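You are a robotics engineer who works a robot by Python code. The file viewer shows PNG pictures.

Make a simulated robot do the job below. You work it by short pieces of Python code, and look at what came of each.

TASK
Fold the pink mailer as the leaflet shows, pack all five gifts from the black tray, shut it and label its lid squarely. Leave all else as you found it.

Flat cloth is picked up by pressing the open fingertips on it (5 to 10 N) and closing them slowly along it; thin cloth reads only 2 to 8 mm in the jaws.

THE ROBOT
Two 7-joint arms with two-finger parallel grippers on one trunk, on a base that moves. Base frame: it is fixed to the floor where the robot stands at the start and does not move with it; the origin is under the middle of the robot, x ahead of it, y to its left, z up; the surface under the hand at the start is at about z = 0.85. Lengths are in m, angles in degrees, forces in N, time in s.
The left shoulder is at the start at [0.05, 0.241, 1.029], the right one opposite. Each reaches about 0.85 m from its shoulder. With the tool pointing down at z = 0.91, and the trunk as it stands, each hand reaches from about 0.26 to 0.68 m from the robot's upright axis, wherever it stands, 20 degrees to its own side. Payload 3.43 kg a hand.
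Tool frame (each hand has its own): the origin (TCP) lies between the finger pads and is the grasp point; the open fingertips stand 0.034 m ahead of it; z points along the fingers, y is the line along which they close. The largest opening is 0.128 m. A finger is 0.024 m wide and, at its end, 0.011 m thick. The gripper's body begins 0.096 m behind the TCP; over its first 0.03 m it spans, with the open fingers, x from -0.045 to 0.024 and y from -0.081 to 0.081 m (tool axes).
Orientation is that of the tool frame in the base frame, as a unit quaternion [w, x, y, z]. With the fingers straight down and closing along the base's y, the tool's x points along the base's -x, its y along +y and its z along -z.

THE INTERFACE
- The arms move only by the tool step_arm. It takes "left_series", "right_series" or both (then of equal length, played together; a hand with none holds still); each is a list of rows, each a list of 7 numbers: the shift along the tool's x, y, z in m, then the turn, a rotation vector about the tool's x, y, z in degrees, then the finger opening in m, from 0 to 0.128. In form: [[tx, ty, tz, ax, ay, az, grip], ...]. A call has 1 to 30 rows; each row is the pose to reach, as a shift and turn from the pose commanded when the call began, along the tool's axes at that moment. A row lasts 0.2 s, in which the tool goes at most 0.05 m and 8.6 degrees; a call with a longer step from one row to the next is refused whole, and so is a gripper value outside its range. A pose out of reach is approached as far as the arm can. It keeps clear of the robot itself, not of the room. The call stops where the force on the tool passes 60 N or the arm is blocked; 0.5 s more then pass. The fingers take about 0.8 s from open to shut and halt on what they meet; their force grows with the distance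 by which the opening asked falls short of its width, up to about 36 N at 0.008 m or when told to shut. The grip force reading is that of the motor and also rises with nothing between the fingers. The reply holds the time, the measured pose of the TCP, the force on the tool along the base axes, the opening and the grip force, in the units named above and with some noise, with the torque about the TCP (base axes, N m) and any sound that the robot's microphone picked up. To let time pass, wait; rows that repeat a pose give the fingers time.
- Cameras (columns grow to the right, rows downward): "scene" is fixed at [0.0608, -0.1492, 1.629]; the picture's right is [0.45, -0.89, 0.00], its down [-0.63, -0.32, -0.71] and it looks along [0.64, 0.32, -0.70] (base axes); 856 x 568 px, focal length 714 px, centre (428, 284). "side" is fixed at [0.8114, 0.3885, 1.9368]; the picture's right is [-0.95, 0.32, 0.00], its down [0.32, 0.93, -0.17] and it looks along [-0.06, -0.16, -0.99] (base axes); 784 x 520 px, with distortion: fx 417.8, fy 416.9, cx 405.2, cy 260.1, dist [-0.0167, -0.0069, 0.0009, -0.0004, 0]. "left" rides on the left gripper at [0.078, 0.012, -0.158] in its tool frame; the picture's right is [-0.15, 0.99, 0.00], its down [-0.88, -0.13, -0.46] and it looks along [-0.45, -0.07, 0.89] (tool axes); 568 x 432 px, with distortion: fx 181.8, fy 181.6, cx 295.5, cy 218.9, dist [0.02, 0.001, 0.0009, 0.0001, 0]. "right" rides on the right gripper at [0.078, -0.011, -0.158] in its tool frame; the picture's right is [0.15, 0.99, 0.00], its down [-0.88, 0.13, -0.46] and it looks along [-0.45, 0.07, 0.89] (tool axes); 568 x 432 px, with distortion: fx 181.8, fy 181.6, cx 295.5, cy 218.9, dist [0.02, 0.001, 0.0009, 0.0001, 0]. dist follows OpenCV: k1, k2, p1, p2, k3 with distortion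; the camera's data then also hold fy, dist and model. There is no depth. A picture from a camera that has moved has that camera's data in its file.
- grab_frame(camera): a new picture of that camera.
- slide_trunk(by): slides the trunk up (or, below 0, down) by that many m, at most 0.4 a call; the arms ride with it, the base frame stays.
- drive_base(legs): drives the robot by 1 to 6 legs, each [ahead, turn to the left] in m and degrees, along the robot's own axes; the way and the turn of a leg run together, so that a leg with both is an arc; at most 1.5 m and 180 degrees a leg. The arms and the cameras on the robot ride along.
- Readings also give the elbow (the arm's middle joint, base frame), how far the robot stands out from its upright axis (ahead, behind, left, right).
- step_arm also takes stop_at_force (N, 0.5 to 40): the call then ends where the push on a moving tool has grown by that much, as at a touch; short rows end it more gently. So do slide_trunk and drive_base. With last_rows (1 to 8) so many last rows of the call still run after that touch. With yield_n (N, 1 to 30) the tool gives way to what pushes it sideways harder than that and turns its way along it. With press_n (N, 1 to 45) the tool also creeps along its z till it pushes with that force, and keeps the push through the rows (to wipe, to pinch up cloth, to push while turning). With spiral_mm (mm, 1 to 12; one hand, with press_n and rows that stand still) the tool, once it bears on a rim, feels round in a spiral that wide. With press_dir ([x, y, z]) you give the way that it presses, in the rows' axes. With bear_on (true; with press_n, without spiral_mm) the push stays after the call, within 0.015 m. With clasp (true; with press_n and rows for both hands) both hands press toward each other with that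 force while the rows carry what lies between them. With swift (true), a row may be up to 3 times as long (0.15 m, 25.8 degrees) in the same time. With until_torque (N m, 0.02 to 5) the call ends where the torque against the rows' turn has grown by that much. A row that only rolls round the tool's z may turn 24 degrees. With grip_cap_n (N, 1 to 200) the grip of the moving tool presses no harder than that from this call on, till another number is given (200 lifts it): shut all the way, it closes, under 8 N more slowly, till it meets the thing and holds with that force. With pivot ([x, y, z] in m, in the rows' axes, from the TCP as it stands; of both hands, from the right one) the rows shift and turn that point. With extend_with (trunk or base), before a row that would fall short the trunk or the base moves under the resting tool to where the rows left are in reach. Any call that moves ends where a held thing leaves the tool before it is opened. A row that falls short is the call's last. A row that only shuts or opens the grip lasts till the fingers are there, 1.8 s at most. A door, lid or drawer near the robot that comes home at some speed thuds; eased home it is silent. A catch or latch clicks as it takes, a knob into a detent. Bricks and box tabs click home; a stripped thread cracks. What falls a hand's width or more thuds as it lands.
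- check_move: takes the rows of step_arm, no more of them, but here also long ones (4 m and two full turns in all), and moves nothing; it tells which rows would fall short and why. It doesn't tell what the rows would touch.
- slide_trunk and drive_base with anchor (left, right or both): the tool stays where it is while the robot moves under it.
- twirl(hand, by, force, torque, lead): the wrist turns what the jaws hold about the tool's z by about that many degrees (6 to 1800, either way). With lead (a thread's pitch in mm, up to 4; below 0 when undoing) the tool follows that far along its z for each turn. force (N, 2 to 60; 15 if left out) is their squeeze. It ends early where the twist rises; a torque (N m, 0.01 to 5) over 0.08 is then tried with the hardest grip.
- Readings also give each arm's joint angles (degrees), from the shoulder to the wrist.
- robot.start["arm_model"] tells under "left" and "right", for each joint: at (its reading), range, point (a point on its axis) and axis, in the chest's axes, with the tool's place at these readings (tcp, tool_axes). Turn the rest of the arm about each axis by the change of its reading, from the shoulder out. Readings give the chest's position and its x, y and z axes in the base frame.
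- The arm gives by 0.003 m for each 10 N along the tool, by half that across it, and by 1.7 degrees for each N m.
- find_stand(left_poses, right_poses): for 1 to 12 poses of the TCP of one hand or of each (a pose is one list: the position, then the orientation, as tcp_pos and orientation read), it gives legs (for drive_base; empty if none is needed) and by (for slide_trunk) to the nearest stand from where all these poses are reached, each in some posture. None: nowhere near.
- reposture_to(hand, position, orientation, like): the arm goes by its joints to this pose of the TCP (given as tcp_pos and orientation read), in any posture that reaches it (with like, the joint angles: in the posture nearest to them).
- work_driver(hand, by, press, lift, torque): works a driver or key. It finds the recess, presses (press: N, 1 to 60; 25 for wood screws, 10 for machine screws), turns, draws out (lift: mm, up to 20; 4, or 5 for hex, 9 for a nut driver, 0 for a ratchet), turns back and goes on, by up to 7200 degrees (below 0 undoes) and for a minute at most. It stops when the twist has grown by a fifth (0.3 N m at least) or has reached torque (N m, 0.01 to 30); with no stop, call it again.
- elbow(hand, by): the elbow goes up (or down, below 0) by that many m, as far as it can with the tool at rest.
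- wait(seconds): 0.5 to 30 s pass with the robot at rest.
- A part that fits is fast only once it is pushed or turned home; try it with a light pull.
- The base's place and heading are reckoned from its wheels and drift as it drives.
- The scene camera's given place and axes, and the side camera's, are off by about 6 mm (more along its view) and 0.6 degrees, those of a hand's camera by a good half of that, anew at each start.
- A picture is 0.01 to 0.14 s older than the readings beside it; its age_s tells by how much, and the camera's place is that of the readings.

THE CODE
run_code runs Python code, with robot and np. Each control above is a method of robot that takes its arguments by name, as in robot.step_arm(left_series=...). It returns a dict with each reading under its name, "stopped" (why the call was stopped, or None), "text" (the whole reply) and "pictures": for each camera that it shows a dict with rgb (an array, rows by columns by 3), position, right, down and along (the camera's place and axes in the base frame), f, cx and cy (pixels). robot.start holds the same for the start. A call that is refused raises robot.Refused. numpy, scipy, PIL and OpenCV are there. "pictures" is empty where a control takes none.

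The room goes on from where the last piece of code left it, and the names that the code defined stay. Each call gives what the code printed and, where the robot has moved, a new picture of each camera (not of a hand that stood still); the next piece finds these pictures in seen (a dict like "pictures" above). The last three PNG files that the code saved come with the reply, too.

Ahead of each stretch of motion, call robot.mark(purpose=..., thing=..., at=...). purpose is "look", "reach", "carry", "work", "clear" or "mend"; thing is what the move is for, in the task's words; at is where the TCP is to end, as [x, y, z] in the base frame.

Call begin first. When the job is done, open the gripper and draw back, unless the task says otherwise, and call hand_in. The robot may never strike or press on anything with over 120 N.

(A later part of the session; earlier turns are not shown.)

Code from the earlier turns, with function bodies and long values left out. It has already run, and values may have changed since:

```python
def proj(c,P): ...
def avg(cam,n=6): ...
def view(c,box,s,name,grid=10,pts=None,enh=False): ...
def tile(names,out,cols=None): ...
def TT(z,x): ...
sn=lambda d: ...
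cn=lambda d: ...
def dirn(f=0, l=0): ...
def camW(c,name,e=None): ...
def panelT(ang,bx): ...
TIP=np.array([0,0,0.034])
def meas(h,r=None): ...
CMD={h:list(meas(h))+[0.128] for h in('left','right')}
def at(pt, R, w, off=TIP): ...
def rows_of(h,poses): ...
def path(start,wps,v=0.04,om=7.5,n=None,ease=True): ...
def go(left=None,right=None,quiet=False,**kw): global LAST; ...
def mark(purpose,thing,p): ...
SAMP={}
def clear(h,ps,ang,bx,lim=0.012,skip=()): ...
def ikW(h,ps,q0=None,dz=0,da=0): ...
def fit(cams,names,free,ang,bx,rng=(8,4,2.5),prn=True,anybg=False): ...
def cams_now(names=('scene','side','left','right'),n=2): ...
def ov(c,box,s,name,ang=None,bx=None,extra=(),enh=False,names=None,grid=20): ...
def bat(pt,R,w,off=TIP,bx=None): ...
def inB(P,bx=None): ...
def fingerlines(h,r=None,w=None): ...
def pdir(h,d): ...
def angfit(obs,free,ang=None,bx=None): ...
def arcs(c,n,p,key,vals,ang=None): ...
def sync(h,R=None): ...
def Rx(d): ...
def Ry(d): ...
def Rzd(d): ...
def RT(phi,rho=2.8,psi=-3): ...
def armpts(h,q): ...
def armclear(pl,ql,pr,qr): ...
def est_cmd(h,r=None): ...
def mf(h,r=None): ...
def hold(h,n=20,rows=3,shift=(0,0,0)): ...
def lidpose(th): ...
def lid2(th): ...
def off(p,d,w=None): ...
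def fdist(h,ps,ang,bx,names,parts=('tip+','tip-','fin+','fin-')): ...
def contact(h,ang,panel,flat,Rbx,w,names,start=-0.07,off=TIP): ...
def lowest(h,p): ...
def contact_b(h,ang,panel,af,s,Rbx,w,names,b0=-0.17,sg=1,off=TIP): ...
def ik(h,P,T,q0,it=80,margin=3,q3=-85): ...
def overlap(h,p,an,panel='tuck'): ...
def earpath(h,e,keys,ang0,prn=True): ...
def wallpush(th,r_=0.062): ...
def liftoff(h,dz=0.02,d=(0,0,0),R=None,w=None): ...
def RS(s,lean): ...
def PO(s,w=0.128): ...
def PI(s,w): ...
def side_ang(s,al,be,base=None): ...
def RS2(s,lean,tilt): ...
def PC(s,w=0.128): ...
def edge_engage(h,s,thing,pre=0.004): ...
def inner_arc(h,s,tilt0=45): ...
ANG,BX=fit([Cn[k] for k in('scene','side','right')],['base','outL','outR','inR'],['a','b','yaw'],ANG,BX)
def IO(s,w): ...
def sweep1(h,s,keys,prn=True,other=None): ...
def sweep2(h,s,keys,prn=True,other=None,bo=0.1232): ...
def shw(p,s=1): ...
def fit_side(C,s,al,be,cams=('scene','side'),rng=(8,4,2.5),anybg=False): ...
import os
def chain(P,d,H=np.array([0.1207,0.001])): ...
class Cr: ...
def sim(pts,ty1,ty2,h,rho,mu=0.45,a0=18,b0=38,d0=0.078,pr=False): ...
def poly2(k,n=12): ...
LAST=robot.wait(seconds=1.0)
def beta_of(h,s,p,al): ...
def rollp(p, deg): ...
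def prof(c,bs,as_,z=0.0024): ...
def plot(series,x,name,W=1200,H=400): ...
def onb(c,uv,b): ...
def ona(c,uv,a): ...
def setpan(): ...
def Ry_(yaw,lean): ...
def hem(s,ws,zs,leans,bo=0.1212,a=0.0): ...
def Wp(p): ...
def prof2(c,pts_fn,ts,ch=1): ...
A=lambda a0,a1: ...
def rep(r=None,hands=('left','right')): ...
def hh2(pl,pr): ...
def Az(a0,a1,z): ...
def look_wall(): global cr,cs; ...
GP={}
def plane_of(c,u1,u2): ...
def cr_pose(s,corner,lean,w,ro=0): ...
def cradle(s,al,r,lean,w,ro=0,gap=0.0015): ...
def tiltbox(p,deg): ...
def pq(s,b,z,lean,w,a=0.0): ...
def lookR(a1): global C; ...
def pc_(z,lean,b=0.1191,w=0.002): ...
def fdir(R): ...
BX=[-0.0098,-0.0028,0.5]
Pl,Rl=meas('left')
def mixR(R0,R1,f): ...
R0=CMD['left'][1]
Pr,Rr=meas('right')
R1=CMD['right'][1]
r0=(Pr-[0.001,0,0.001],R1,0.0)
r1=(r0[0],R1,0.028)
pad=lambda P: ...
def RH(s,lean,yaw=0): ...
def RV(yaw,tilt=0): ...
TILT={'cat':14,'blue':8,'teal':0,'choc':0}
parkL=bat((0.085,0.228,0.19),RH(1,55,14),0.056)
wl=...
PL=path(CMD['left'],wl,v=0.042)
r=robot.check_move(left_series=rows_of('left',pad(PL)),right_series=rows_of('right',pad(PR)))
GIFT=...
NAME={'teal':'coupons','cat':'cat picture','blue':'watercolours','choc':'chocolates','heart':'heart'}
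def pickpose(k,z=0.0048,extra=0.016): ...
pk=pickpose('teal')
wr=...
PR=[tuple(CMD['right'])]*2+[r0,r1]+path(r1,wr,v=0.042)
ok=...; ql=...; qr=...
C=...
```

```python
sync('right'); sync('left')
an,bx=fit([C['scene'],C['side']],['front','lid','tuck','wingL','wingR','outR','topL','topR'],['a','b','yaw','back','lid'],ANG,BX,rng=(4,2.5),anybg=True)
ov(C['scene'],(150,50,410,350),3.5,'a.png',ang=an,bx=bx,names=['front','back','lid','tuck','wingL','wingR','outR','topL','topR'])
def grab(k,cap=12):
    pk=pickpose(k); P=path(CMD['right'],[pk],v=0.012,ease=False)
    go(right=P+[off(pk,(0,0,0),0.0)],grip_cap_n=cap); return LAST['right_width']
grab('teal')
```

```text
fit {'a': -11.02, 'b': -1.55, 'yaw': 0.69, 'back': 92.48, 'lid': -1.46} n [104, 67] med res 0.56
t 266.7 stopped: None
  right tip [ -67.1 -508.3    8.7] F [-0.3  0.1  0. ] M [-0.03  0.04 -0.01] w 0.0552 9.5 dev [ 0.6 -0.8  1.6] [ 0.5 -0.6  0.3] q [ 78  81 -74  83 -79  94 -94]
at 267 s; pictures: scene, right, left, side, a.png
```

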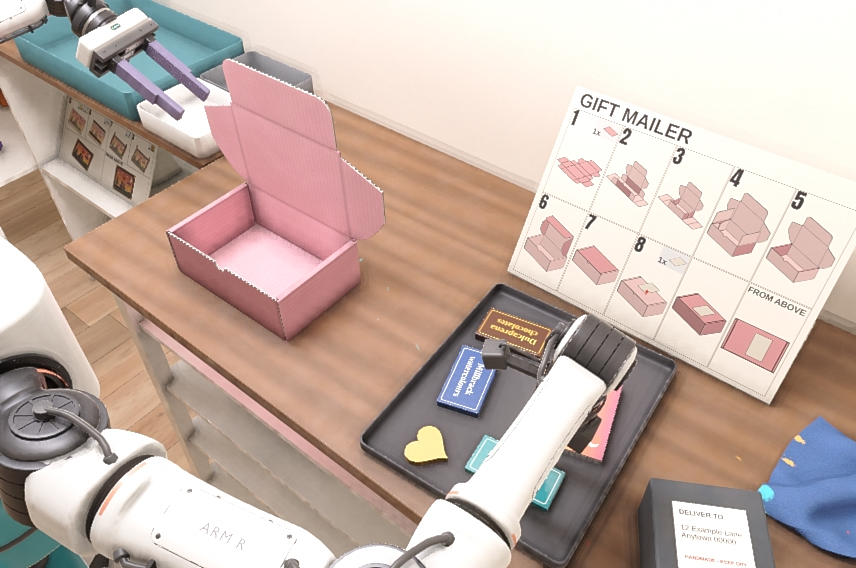

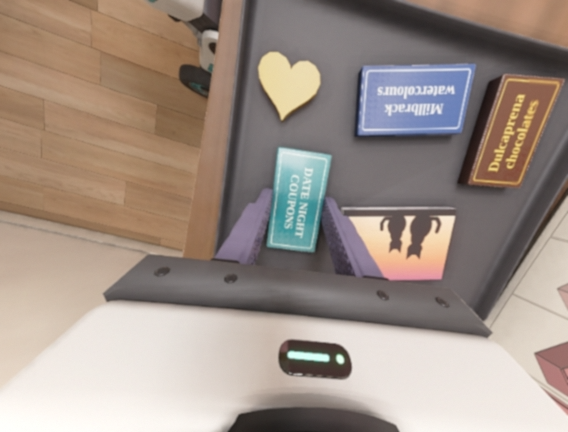

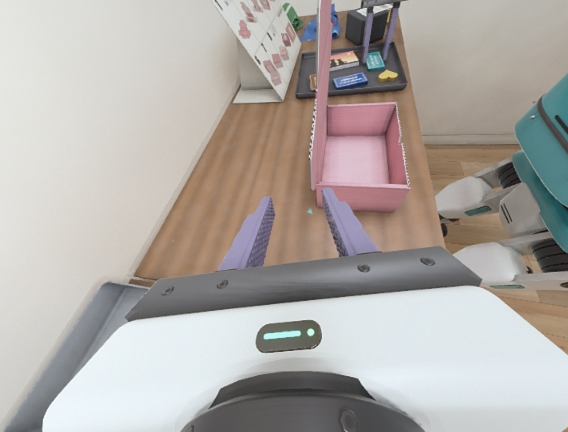

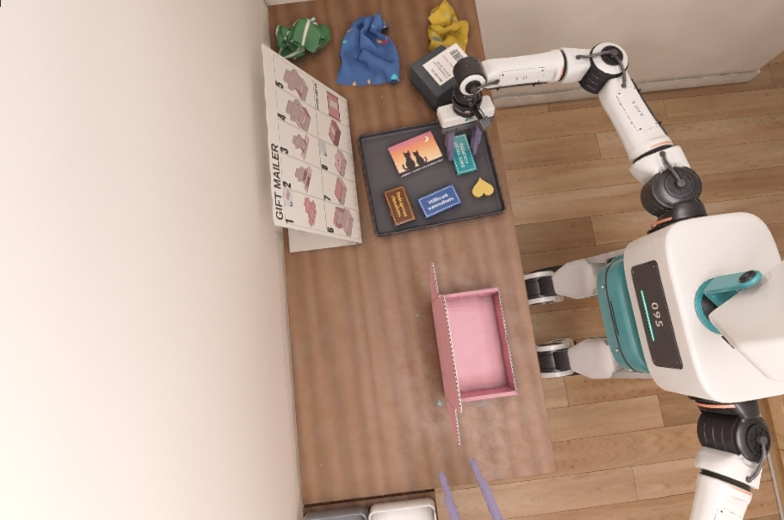

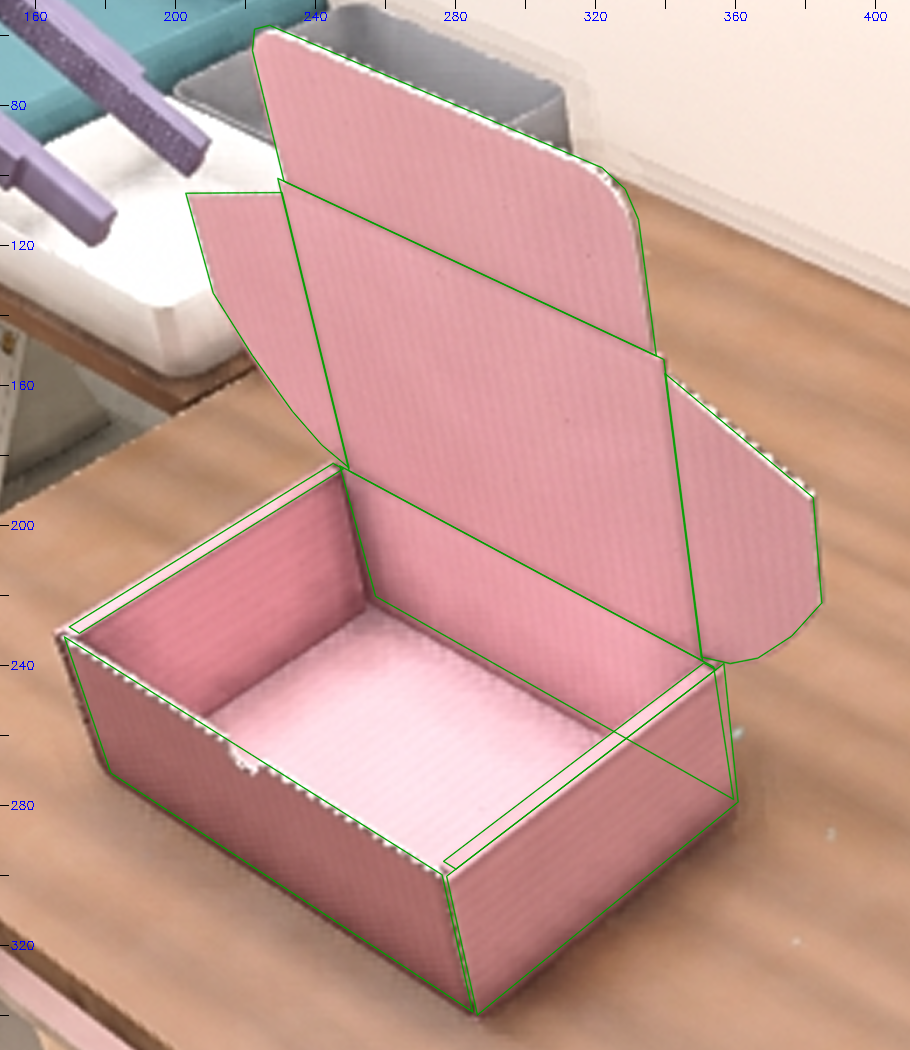

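```python
BX=[-0.0108,-0.002,0.6]; ANG.update(back=92,lid=-1,front=91)
def giftpts(p,L,Wd,zoff=0.005):
    t=p[0]+p[1]@TIP; y=p[1][:,1]; x=np.cross(y,[0,0,-1.]); 
    return np.array([t+x*i*L/2+y*j*Wd/2-[0,0,zoff] for i in np.linspace(-1,1,7) for j in(-1,0,1)])
def giftclear(p,L,Wd):
    Q=giftpts(p,L,Wd); T=panelT(ANG,BX); o=[]
    for n in('front','back','lid','wingR','inR','outR','topR','inL'):
        S=SAMP[n]@T[n][0].T+T[n][1]; o.append((round(1e3*np.linalg.norm(Q[:,None]-S[None],axis=2).min()),n))
    return min(o)
def vet(P,L=None,Wd=None,w=None,h='right',lim=0.008):
    q=LAST[h+'_joint angles']; ok=True; mc=(99,); mg=(999,)
    for i,p in enumerate(P):
        pp=(p[0],p[1],w if w else p[2])
        q,e,eo,_=ikW(h,pp,q); c=clear(h,pp,ANG,BX,lim=0.03,skip=('base',))
        if c: mc=min(mc,(c[0][2],c[0][0],c[0][1],i))
        if L: mg=min(mg,giftclear(pp,L,Wd)+(i,))
        if e>0.001 or eo>0.5 or abs(q[6])>167: ok=False; print('ik',i,e,eo,q.round())
    print(len(P),'rows; hand',mc,'gift',mg,'q',q.round()); return ok and mc[0]>lim*1e3-4 and mg[0]>8
def carry(k,ab,yaw,z,L):
    st=tuple(CMD['right']); t0=st[0]+st[1]@TIP; tl=GIFT[k][2]; y0=GIFT[k][1]; yb=yaw+BX[2]
    R=lambda f:RV(y0+(yb-y0)*f,tl); tB=Wp([ab[0],ab[1],0])
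    wps=[at(t0+[0,0.002,0.035],R(0),0),at((0.55*t0[0]-0.012,0.5*(t0[1]-0.23),0.103),R(0.45),0),at((-0.026,-0.20,0.12),R(0.88),0),at((tB[0]-0.012,min(-0.10,tB[1]-0.04) if ab[1]<0 else -0.06,0.116),R(1),0),at((tB[0]-0.005,tB[1]-0.004,0.088 if ab[1]<0 else 0.075),R(1),0),at((tB[0],tB[1],z),R(1),0)]
    return path(st,wps,v=0.04)
def setdown(zlow):
    P,R,w=CMD['right']; z0=(P+R@TIP)[2]
    go(right=path(CMD['right'],[(P+[0,0,zlow-z0],R,w)],v=0.003,ease=False),stop_at_force=2.0)
    Pm,Rm=meas('right'); print('tip in box',(inB(Pm+Rm@TIP)*1e3).round(1))
PC_=carry('teal',(0.006,-0.054),-180,0.016,0.109)
if vet(PC_,0.109,0.0555,w=0.0555):
    mark('carry','coupons',off(PC_[-1],(0,0,-0.009)))
    go(right=PC_); 
    if not LAST['stopped']: setdown(0.001)
```

```text
20 rows; hand (8.8, 'lid', 'cam', 19) gift (20, 'back', 18) q [  90.   21.  -86.   99. -102.   91.   79.]
t 271.3 stopped: None
  right tip [ -1.2 -57.2  21.7] F [-0.4 -0.3 -0.4] M [-0.03  0.    0.  ] w 0.0552 9.7 dev [ 2.7 -1.8  5.7] [ 0.9 -0.5  0.2] q [  91   22  -86  100 -101   90   79]
t 272.8 stopped: None
  right tip [ -2.4 -55.5   7.7] F [ 0.7  0.1 -0.5] M [ 0.01  0.   -0.03] w 0.0552 9.8 dev [ 1.5 -0.1  6.7] [ 1.  -0.5  0.1] q [  90   22  -87  100 -103   89   79]
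tip in box [  7.9 -53.6   7.7]
at 273 s; pictures: scene, right, side
```

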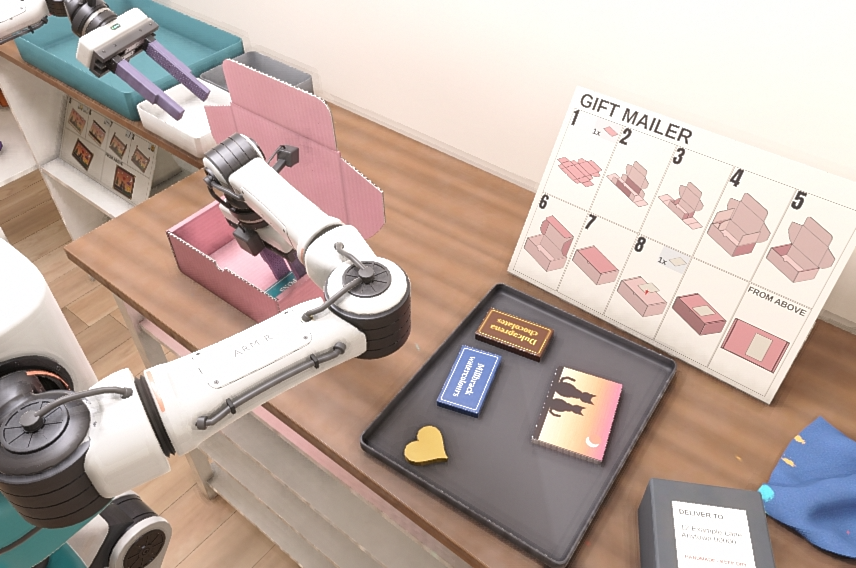

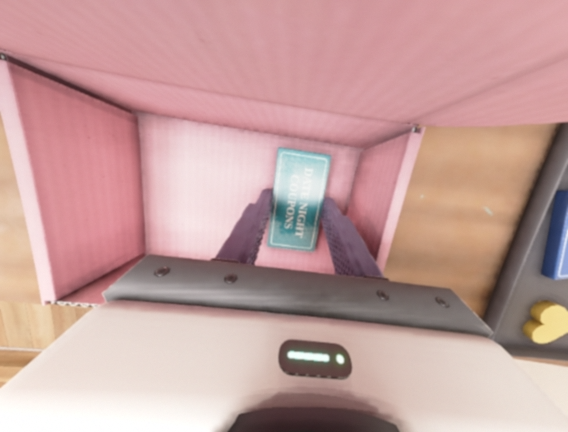

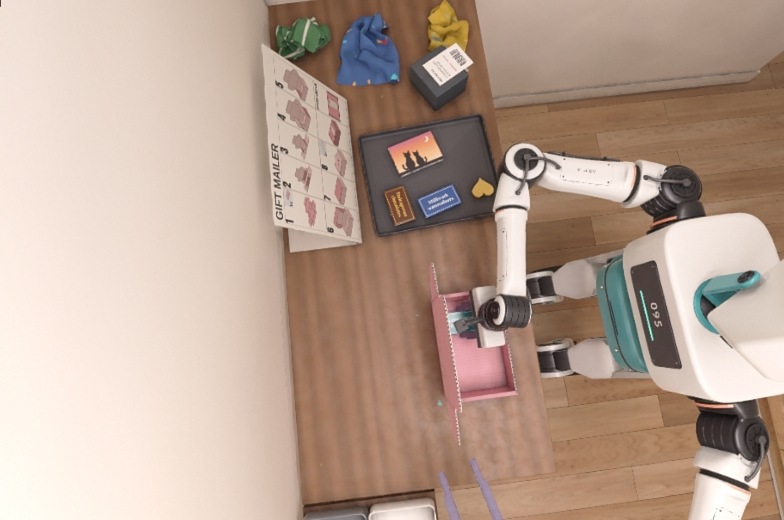

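```python
def release_and_fetch(wopen,k,dz=-0.0015,zpre=0.024):
    P,R,w=CMD['right']; p1=(P+[0,0,dz],R,0.0); p2=(p1[0],R,wopen)
    t0=p1[0]+R@TIP; pk=pickpose(k); tk=pk[0]+pk[1]@TIP; f=lambda x:mixR(R,pk[1],x)
    left_=inB(t0)[1]>0
    wps=[at(t0+[-0.002,0,0.04],R,wopen),at((t0[0]-0.012,t0[1]-(0.05 if left_ else 0.012),0.098),R,wopen),at((-0.026,-0.19,0.115),f(0.1),wopen),at((0.6*tk[0]-0.01,0.45*(-0.19)+0.55*tk[1],0.098),f(0.7),pk[2]),off(pk,(0,0.002,zpre+0.018)),off(pk,(0,0,zpre))]
    P_=path(p2,wps,v=0.042)
    if vet(P_):
        mark('clear',NAME[cur],p2); go(right=([p1] if dz else [])+[p2])
        mark('reach',NAME[k],pk); go(right=P_)
        c=camW(avg('right',2),'right')
        view(c,(170,100,430,300),3.5,'a.png',pts=[proj(c,np.vstack([GP[k],GP[k][:1]]))]+[proj(c,e) for e in fingerlines('right')])
cur='teal'; release_and_fetch(0.066,'cat')
```

```text
17 rows; hand (8.7, 'topR', 'fin+', 0) gift (999,) q [ 92.  69. -85.  73. -89.  84. -12.]
t 274.0 stopped: None
  right tip [ -3.2 -57.2   6.4] F [-0.2 -0.2  1.2] M [-0.02 -0.01 -0.02] w 0.0662 0.0 dev [ 0.8 -1.6  6.9] [ 0.6 -0.4  0.1] q [  90   21  -88  100 -103   89   79]
t 277.8 stopped: None
  right tip [  60.7 -525.1   31.8] F [-0.6  0.4 -0.4] M [-0.02 -0.01  0.  ] w 0.1055 0.0 dev [ 3.9 -1.8  0.6] [ 0.7 -0.6  0. ] q [ 84  69 -75  72 -91  85 -13]
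at 278 s; pictures: scene, right, side, a.png
```

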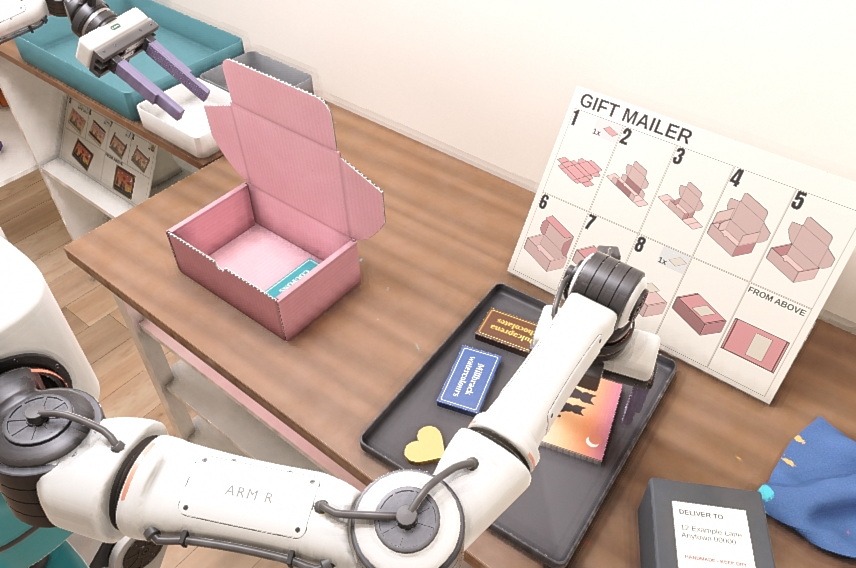

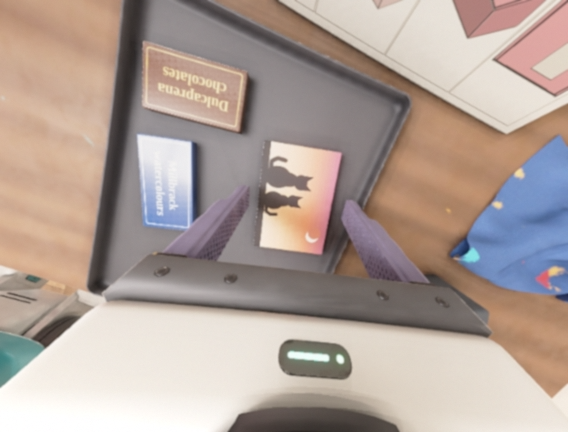

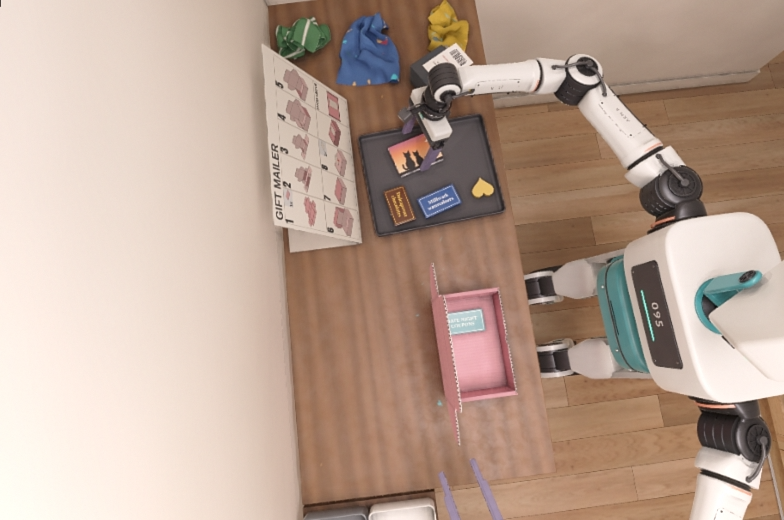

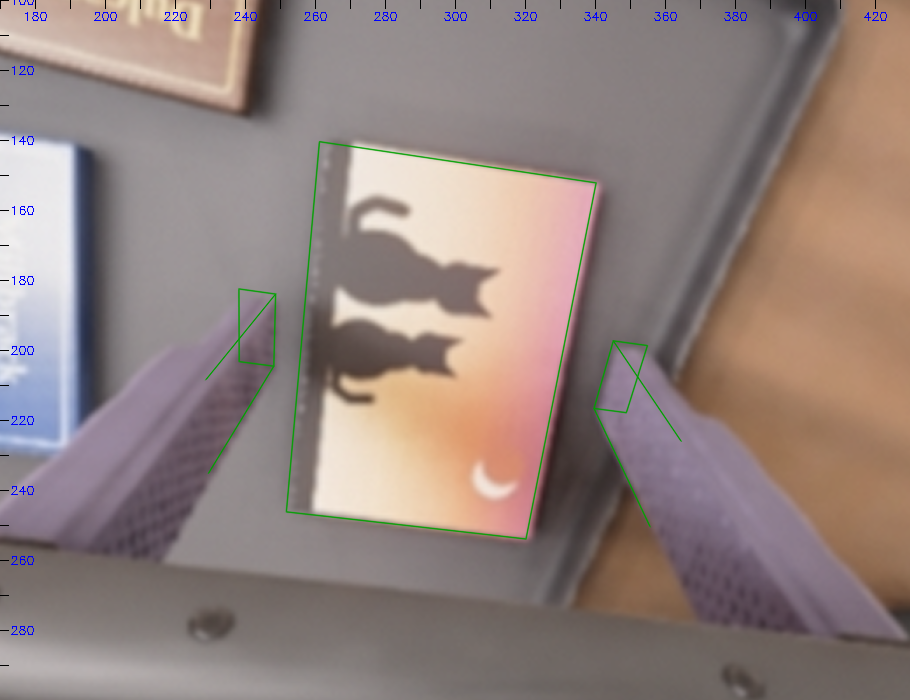

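```python
def grab(k,cap=14):
    sync('right'); pk=pickpose(k,z=0.0038); P=path(CMD['right'],[pk],v=0.012,ease=False)
    go(right=P+[off(pk,(0,0,0),0.0)],grip_cap_n=cap); Pm,Rm=meas('right'); return LAST['right_width'],(Pm+Rm@TIP)[2]
def setdown(ab,zc):
    P,R,w=CMD['right']; Pm,Rm=meas('right'); t=Pm+Rm@TIP; d=Wp([ab[0],ab[1],zc])-t
    a=(P+[d[0],d[1],min(0,d[2]+0.004)],R,w); b=(P+d-[0,0,0.004],R,w)
    go(right=path(CMD['right'],[a],v=0.005,ease=False)+path(a,[b],v=0.0027,ease=False),stop_at_force=1.8)
    Pm,Rm=meas('right'); print('tip in box',(inB(Pm+Rm@TIP)*1e3).round(1))
w,zt=grab('cat'); print(w,zt)
if abs(w-0.089)<0.004:
    PC_=carry('cat',(0.004,0.038),-180,0.010,0.127)
    if vet(PC_,0.127,0.089,w=0.089):
        mark('carry','cat picture',PC_[-1]); go(right=PC_)
        if not LAST['stopped']: setdown((0.003,0.038),zt-0.0015)
```

```text
t 280.6 stopped: None
  right tip [  55.2 -522.8    6.1] F [ 0.4 -1.5  2.9] M [0.04 0.06 0.02] w 0.0818 9.0 dev [-1.8  1.5 -1.7] [ 0.5 -0.6 -0.1] q [ 81  70 -76  74 -92  82 -12]
0.0818 0.0060670824064585765
at 281 s; pictures: scene, right, side
```

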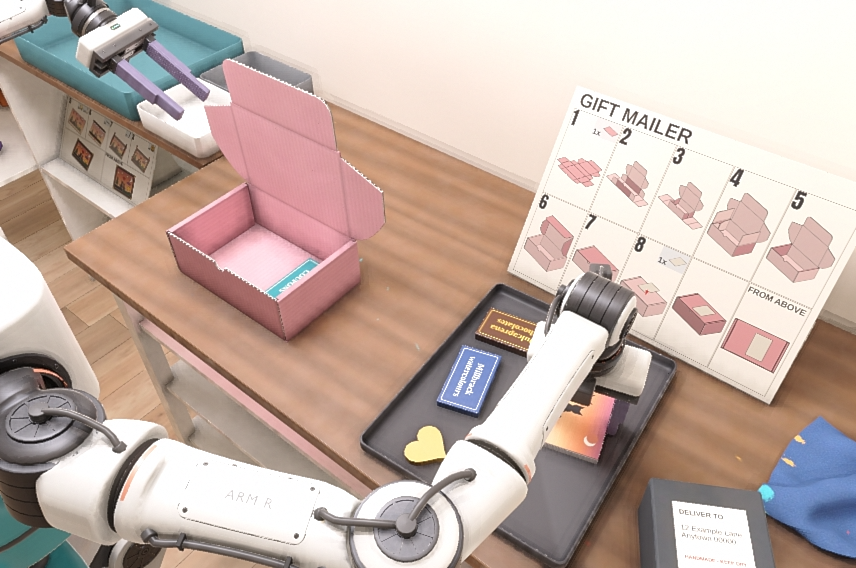

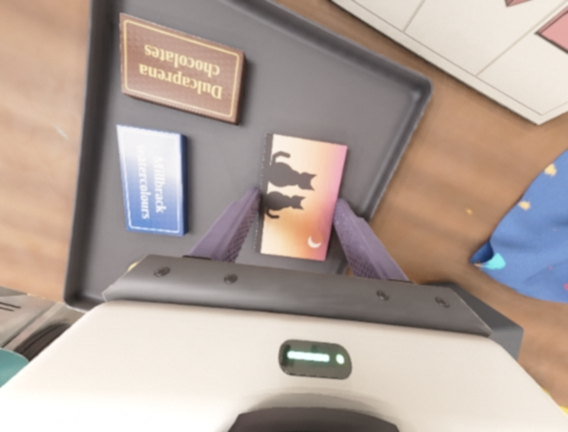

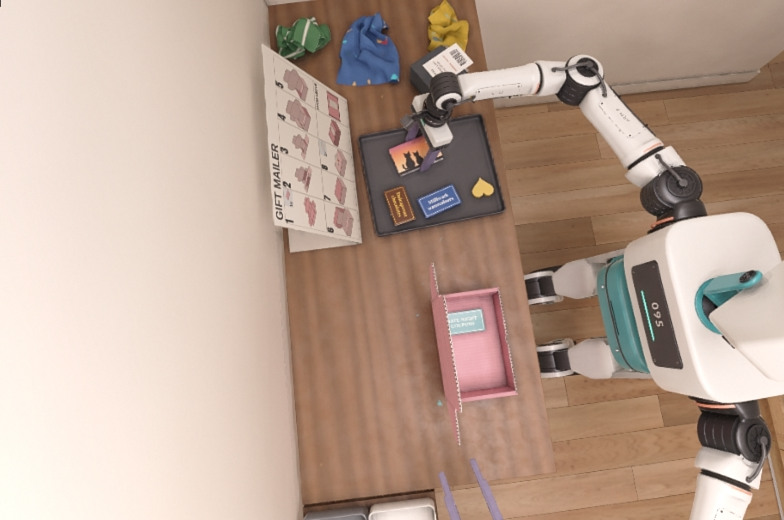

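```python
C=cams_now(['scene','side','right'],6); c=C['right']
view(c,(220,110,380,280),5,'a.png',pts=[proj(c,np.vstack([GP['cat'],GP['cat'][:1]]))]+[proj(c,e) for e in fingerlines('right')])
view(C['scene'],(520,360,650,480),7,'b.png',pts=[proj(C['scene'],np.vstack([GP['cat'],GP['cat'][:1]]))]+[proj(C['scene'],e) for e in fingerlines('right')])
tile(['a.png','b.png'],'d.png')
for f in 'ab': os.remove(f+'.png')
```

```text
at 281 s; pictures: d.png
```

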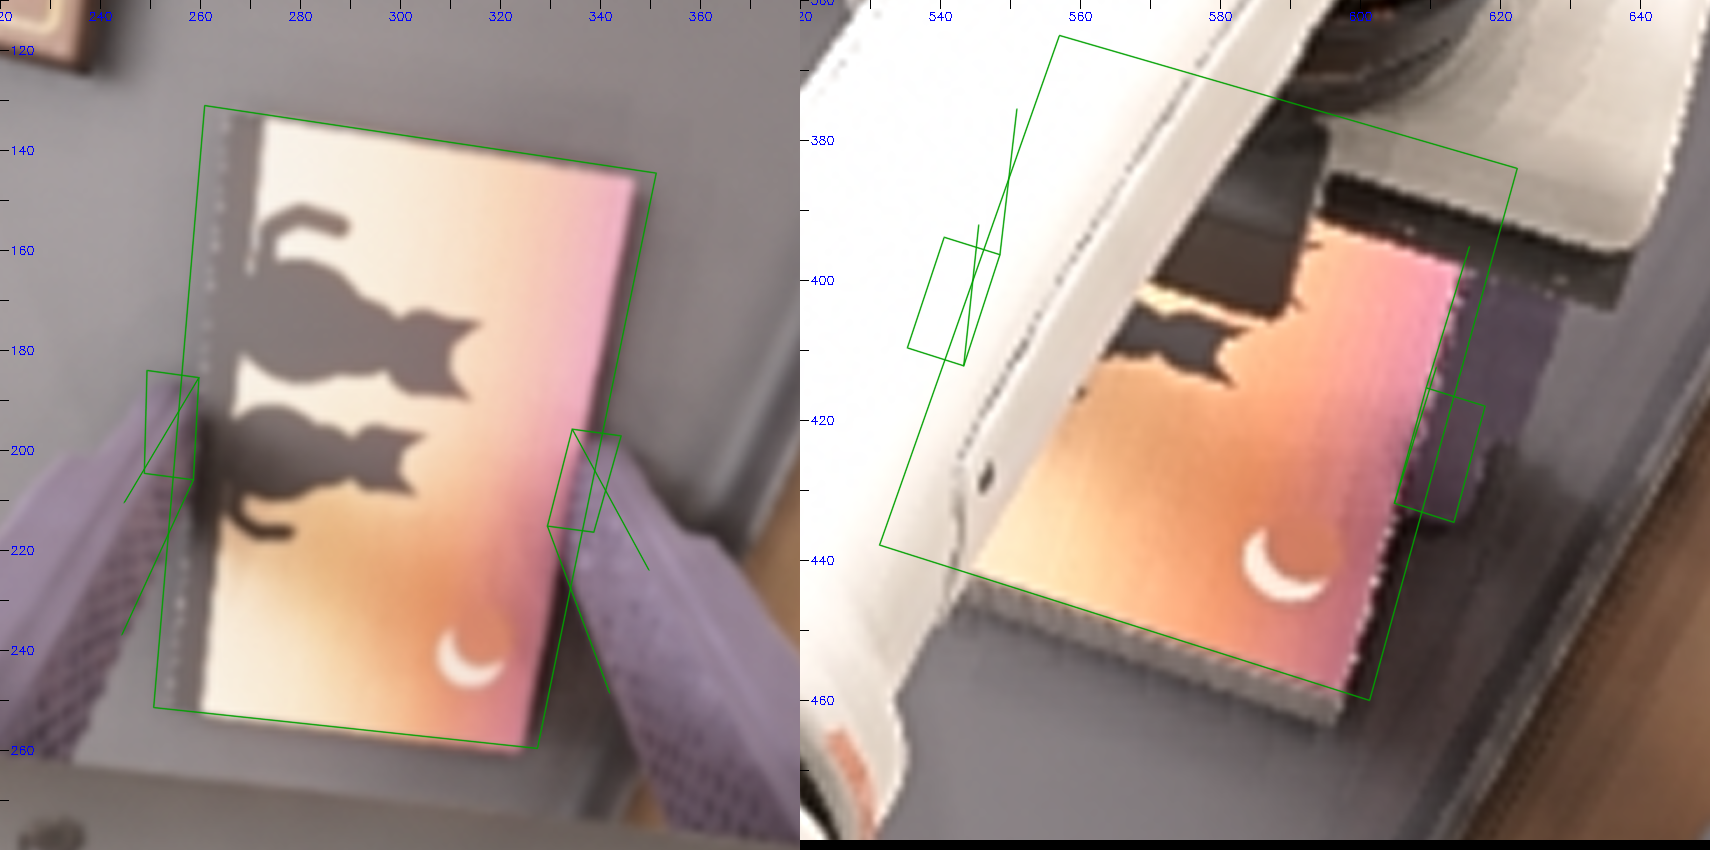

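```python
PC_=carry('cat',(0.004,0.038),-180,0.010,0.127)
if vet(PC_,0.127,0.089,w=0.082):
    mark('carry','cat picture',PC_[-1]); go(right=PC_)
    if not LAST['stopped']: setdown((0.003,0.038),0.0055)
c=camW(avg('right',2),'right'); view(c,(170,90,430,290),3.5,'a.png')
```

```text
20 rows; hand (10.9, 'lid', 'cam', 19) gift (14, 'back', 18) q [  89.    4.  -86.   86. -104.   92.   82.]
t 285.1 stopped: None
  right tip [-7.3 37.5 16.1] F [-0.5 -0.3 -0.2] M [-0.03  0.    0.01] w 0.0762 11.4 dev [-0.5  1.   6.1] [ 0.7 -0.5  0.2] q [  92    5  -89   87 -101   89   83]
t 286.6 stopped: stopped in row 5 (right hand): the force on the tool changed by as much as was asked; the commanded pose now lies on the row's line, as far along as the tool got
  right tip [-9.8 35.6  5.2] F [-0.5 -0.9  0.5] M [-0.02 -0.05  0.01] w 0.0762 11.2 dev [0. 0. 0.] [ 0.7 -0.5  0.3] q [  91    5  -90   88 -102   88   83]
  > stopped in row 5 (right hand): the force on the tool changed by as much as was asked; the commanded pose now lies on the row's line, as far along as the tool got
tip in box [ 1.4 37.5  5.2]
at 287 s; pictures: scene, right, side, a.png
```

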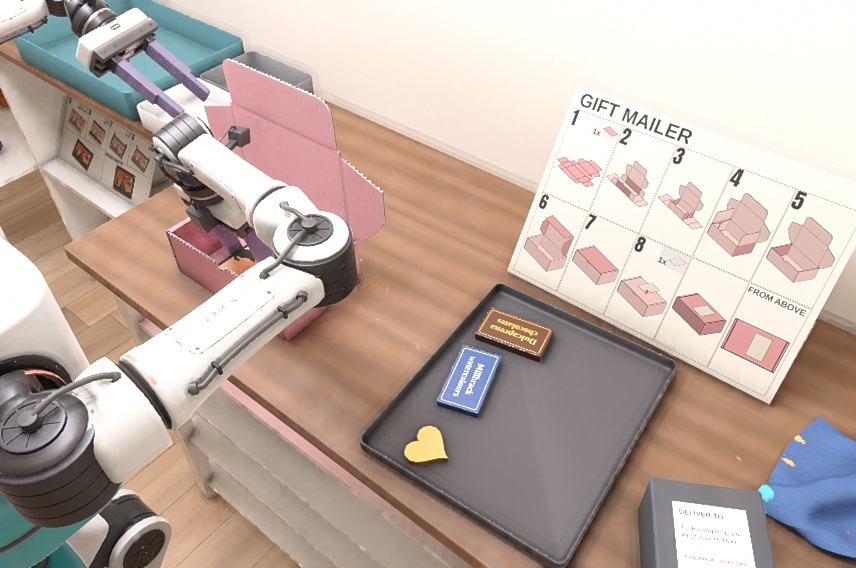

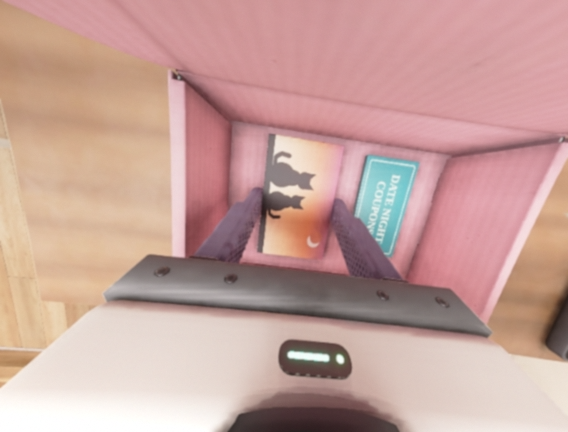

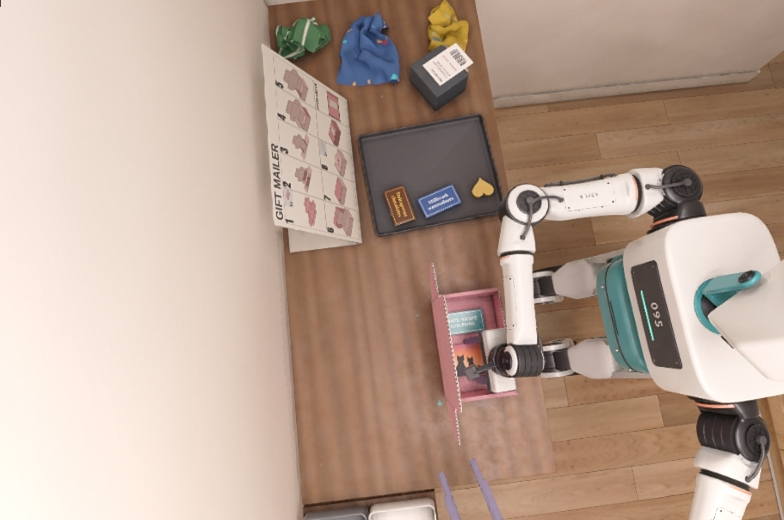

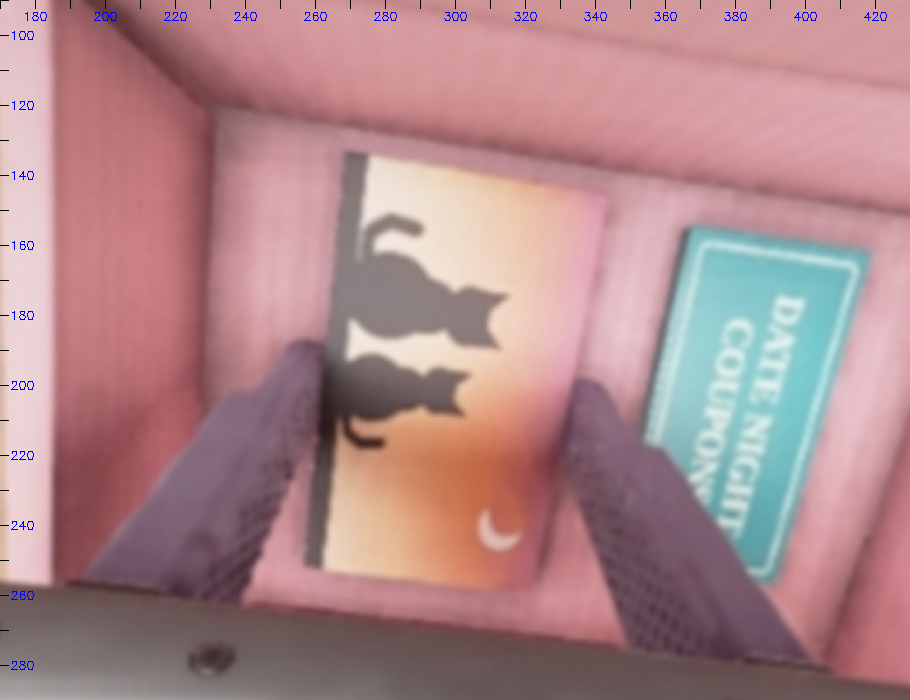

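```python
cur='cat'; release_and_fetch(0.096,'blue',dz=0)
```

```text
15 rows; hand (10.6, 'topL', 'fin-', 0) gift (999,) q [ 91.  70. -85. 102. -92.  84.  16.]
t 287.4 stopped: None
  right tip [-9.8 35.5  5.2] F [0.3 0.2 0.5] M [-0.01  0.03  0.  ] w 0.0964 0.0 dev [0. 0. 0.] [ 0.6 -0.5  0.2] q [  91    5  -90   88 -102   88   83]
  > left_mean force: [-0.18, -0.32, -0.01]
  > right_mean force: [0.06, 0.02, 0.31]
t 290.8 stopped: None
  right tip [  11.6 -378.9   26.4] F [-1.1  0.7  0. ] M [0.03 0.03 0.01] w 0.074 0.1 dev [-0.3  1.4 -4.8] [ 0.7 -0.4  0.2] q [ 85  71 -78 103 -93  84  15]
at 291 s; pictures: scene, right, side, a.png
```

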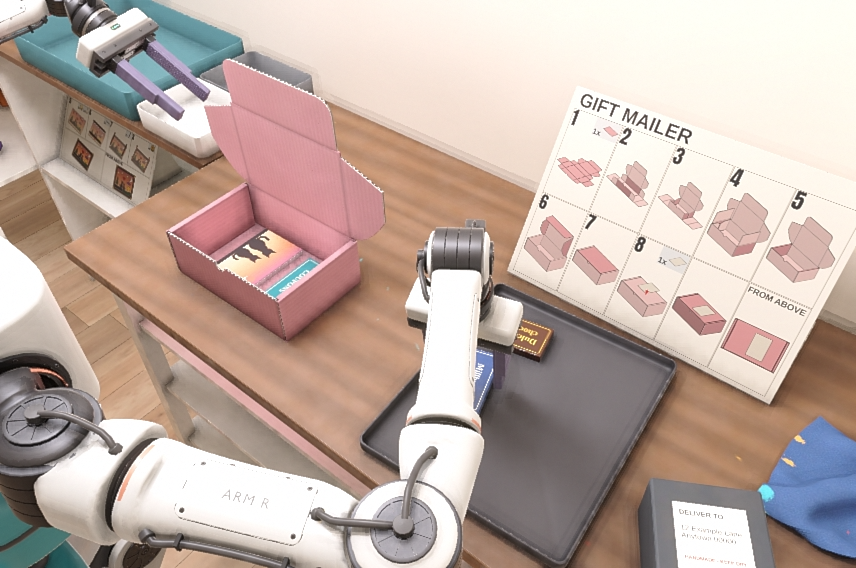

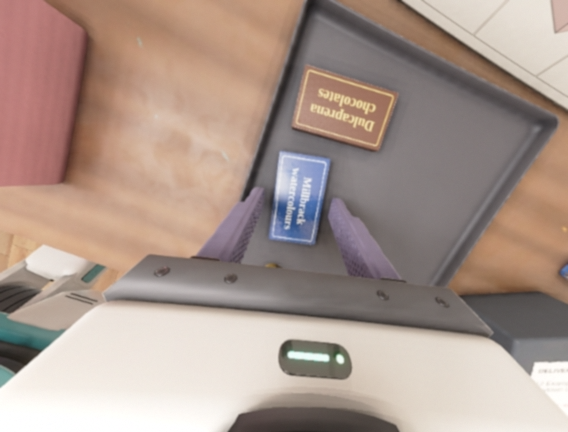

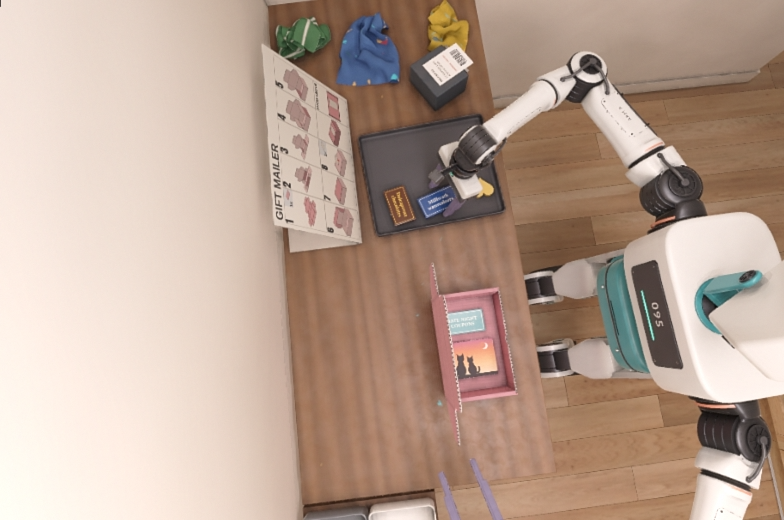

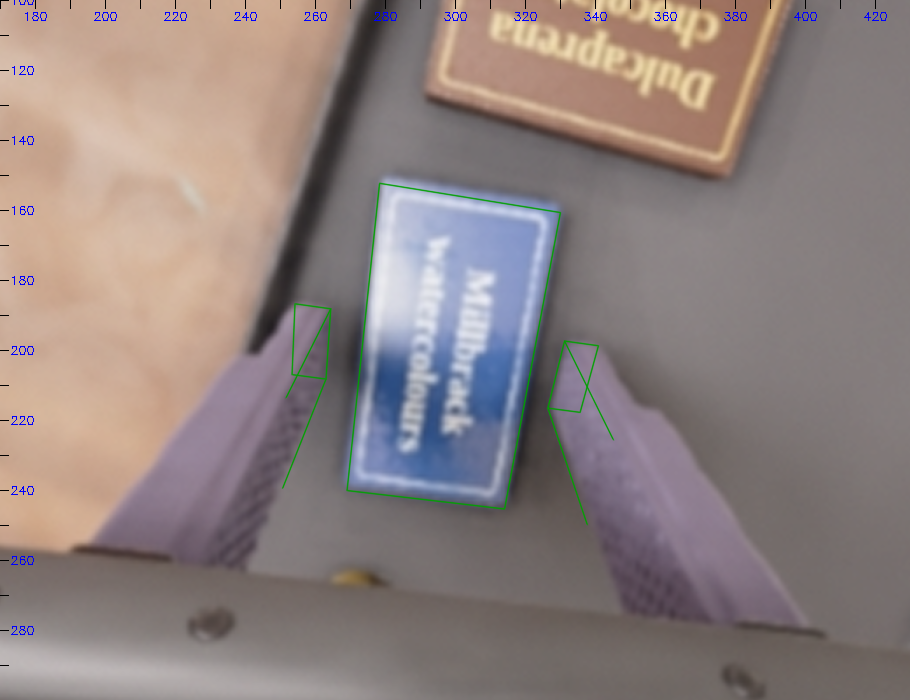

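```python
def grab(k,cap=12,z=0.005):
    sync('right'); pk=pickpose(k,z=z); P=path(CMD['right'],[pk],v=0.012,ease=False)
    go(right=P+[off(pk,(0,0,0),0.0)],grip_cap_n=cap); Pm,Rm=meas('right'); return LAST['right_width'],(Pm+Rm@TIP)[2]
w,zt=grab('blue'); print(w,zt)
if abs(w-0.0578)<0.006:
    PC_=carry('blue',(0.006,-0.054),-180,0.021,0.104)
    if vet(PC_,0.104,0.058,w=0.058):
        mark('carry','watercolours',PC_[-1]); go(right=PC_)
        if not LAST['stopped']: setdown((0.007,-0.055),zt-0.0015+0.0075)
```

```text
t 293.3 stopped: None
  right tip [  13.3 -380.1    7.5] F [-1.4 -0.6 -0.2] M [0.02 0.04 0.  ] w 0.0576 10.4 dev [2.1 0.5 0.2] [ 0.7 -0.5  0.1] q [ 82  71 -79 103 -95  81  15]
0.0576 0.007471876723117346
14 rows; hand (8.6, 'lid', 'cam', 13) gift (23, 'back', 11) q [  90.   21.  -86.   99. -102.   92.   79.]
t 296.5 stopped: None
  right tip [ -3.1 -57.3  24.3] F [-0.1  0.3 -0.6] M [0.02 0.01 0.01] w 0.0576 10.3 dev [ 0.8 -1.7  3.2] [ 0.6 -0.7  0.1] q [  91   21  -86  100 -102   91   79]
t 298.1 stopped: stopped in row 5 (right hand): the force on the tool changed by as much as was asked; the commanded pose now lies on the row's line, as far along as the tool got
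  right tip [ -4.6 -56.6  15. ] F [0.1 0.7 0.3] M [-0.02 -0.02  0.01] w 0.0576 9.5 dev [0. 0. 0.] [ 0.6 -0.7  0.1] q [  90   21  -87  100 -103   90   79]
  > stopped in row 5 (right hand): the force on the tool changed by as much as was asked; the commanded pose now lies on the row's line, as far along as the tool got
tip in box [  5.7 -54.6  15. ]
at 298 s; pictures: scene, right, side
```

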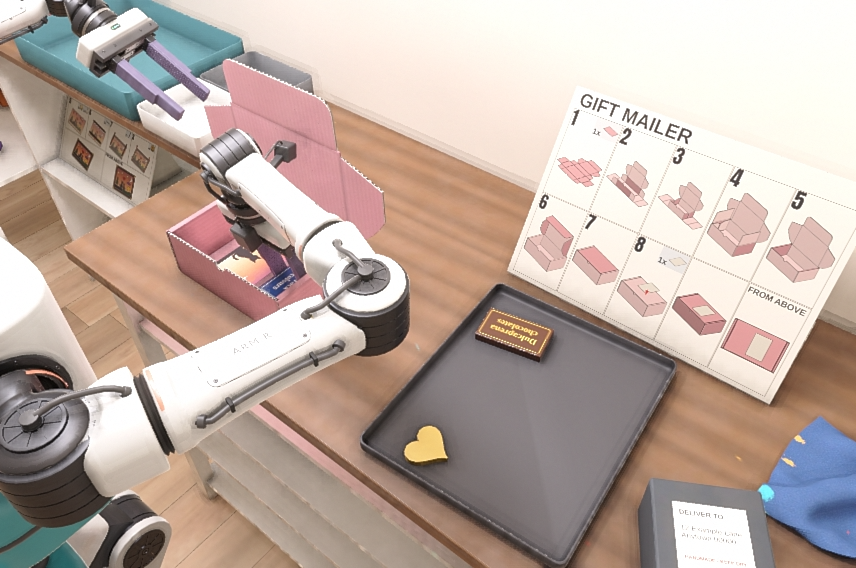

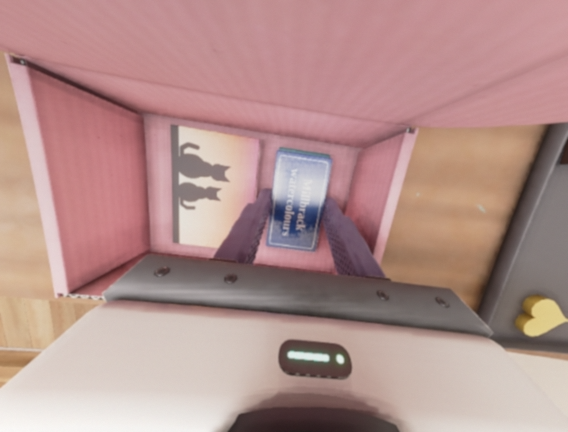

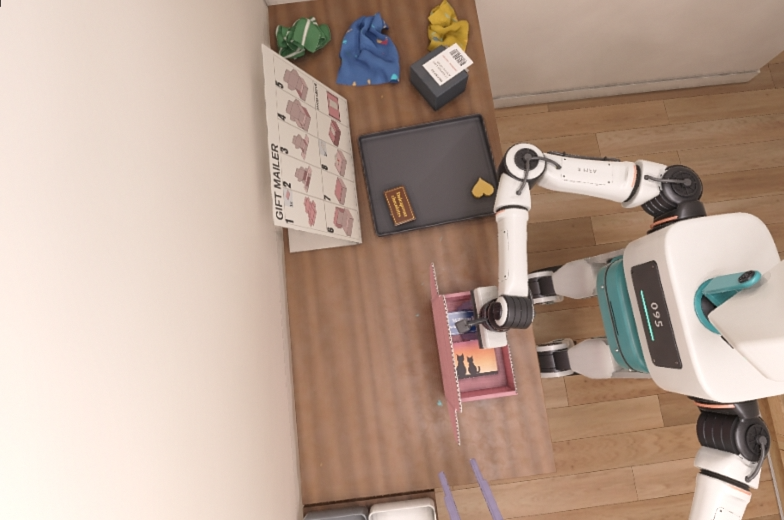

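```python
cur='blue'; release_and_fetch(0.067,'choc',dz=0,zpre=0.028)
```

```text
21 rows; hand (7.2, 'topR', 'fin+', 0) gift (999,) q [ 93.  38. -86.  50. -92.  96. -88.]
t 298.6 stopped: None
  right tip [ -4.6 -56.7  15. ] F [-0.2 -0.7  0.7] M [-0.01 -0.    0.  ] w 0.0667 0.1 dev [ 0.  -0.1  0. ] [ 0.6 -0.7  0.1] q [  90   21  -87  100 -103   90   79]
  > left_mean force: [0.06, -0.07, -0.06]
  > right_mean force: [0.15, 0.1, -0.24]
t 303.2 stopped: None
  right tip [ 119.4 -381.5   29.2] F [ 0.   0.3 -0.4] M [-0.03  0.03  0.02] w 0.0716 0.1 dev [ 1.1  0.2 -3.6] [ 0.4 -0.4  0.1] q [ 90  38 -80  51 -96  97 -88]
at 303 s; pictures: scene, right, side, a.png
```

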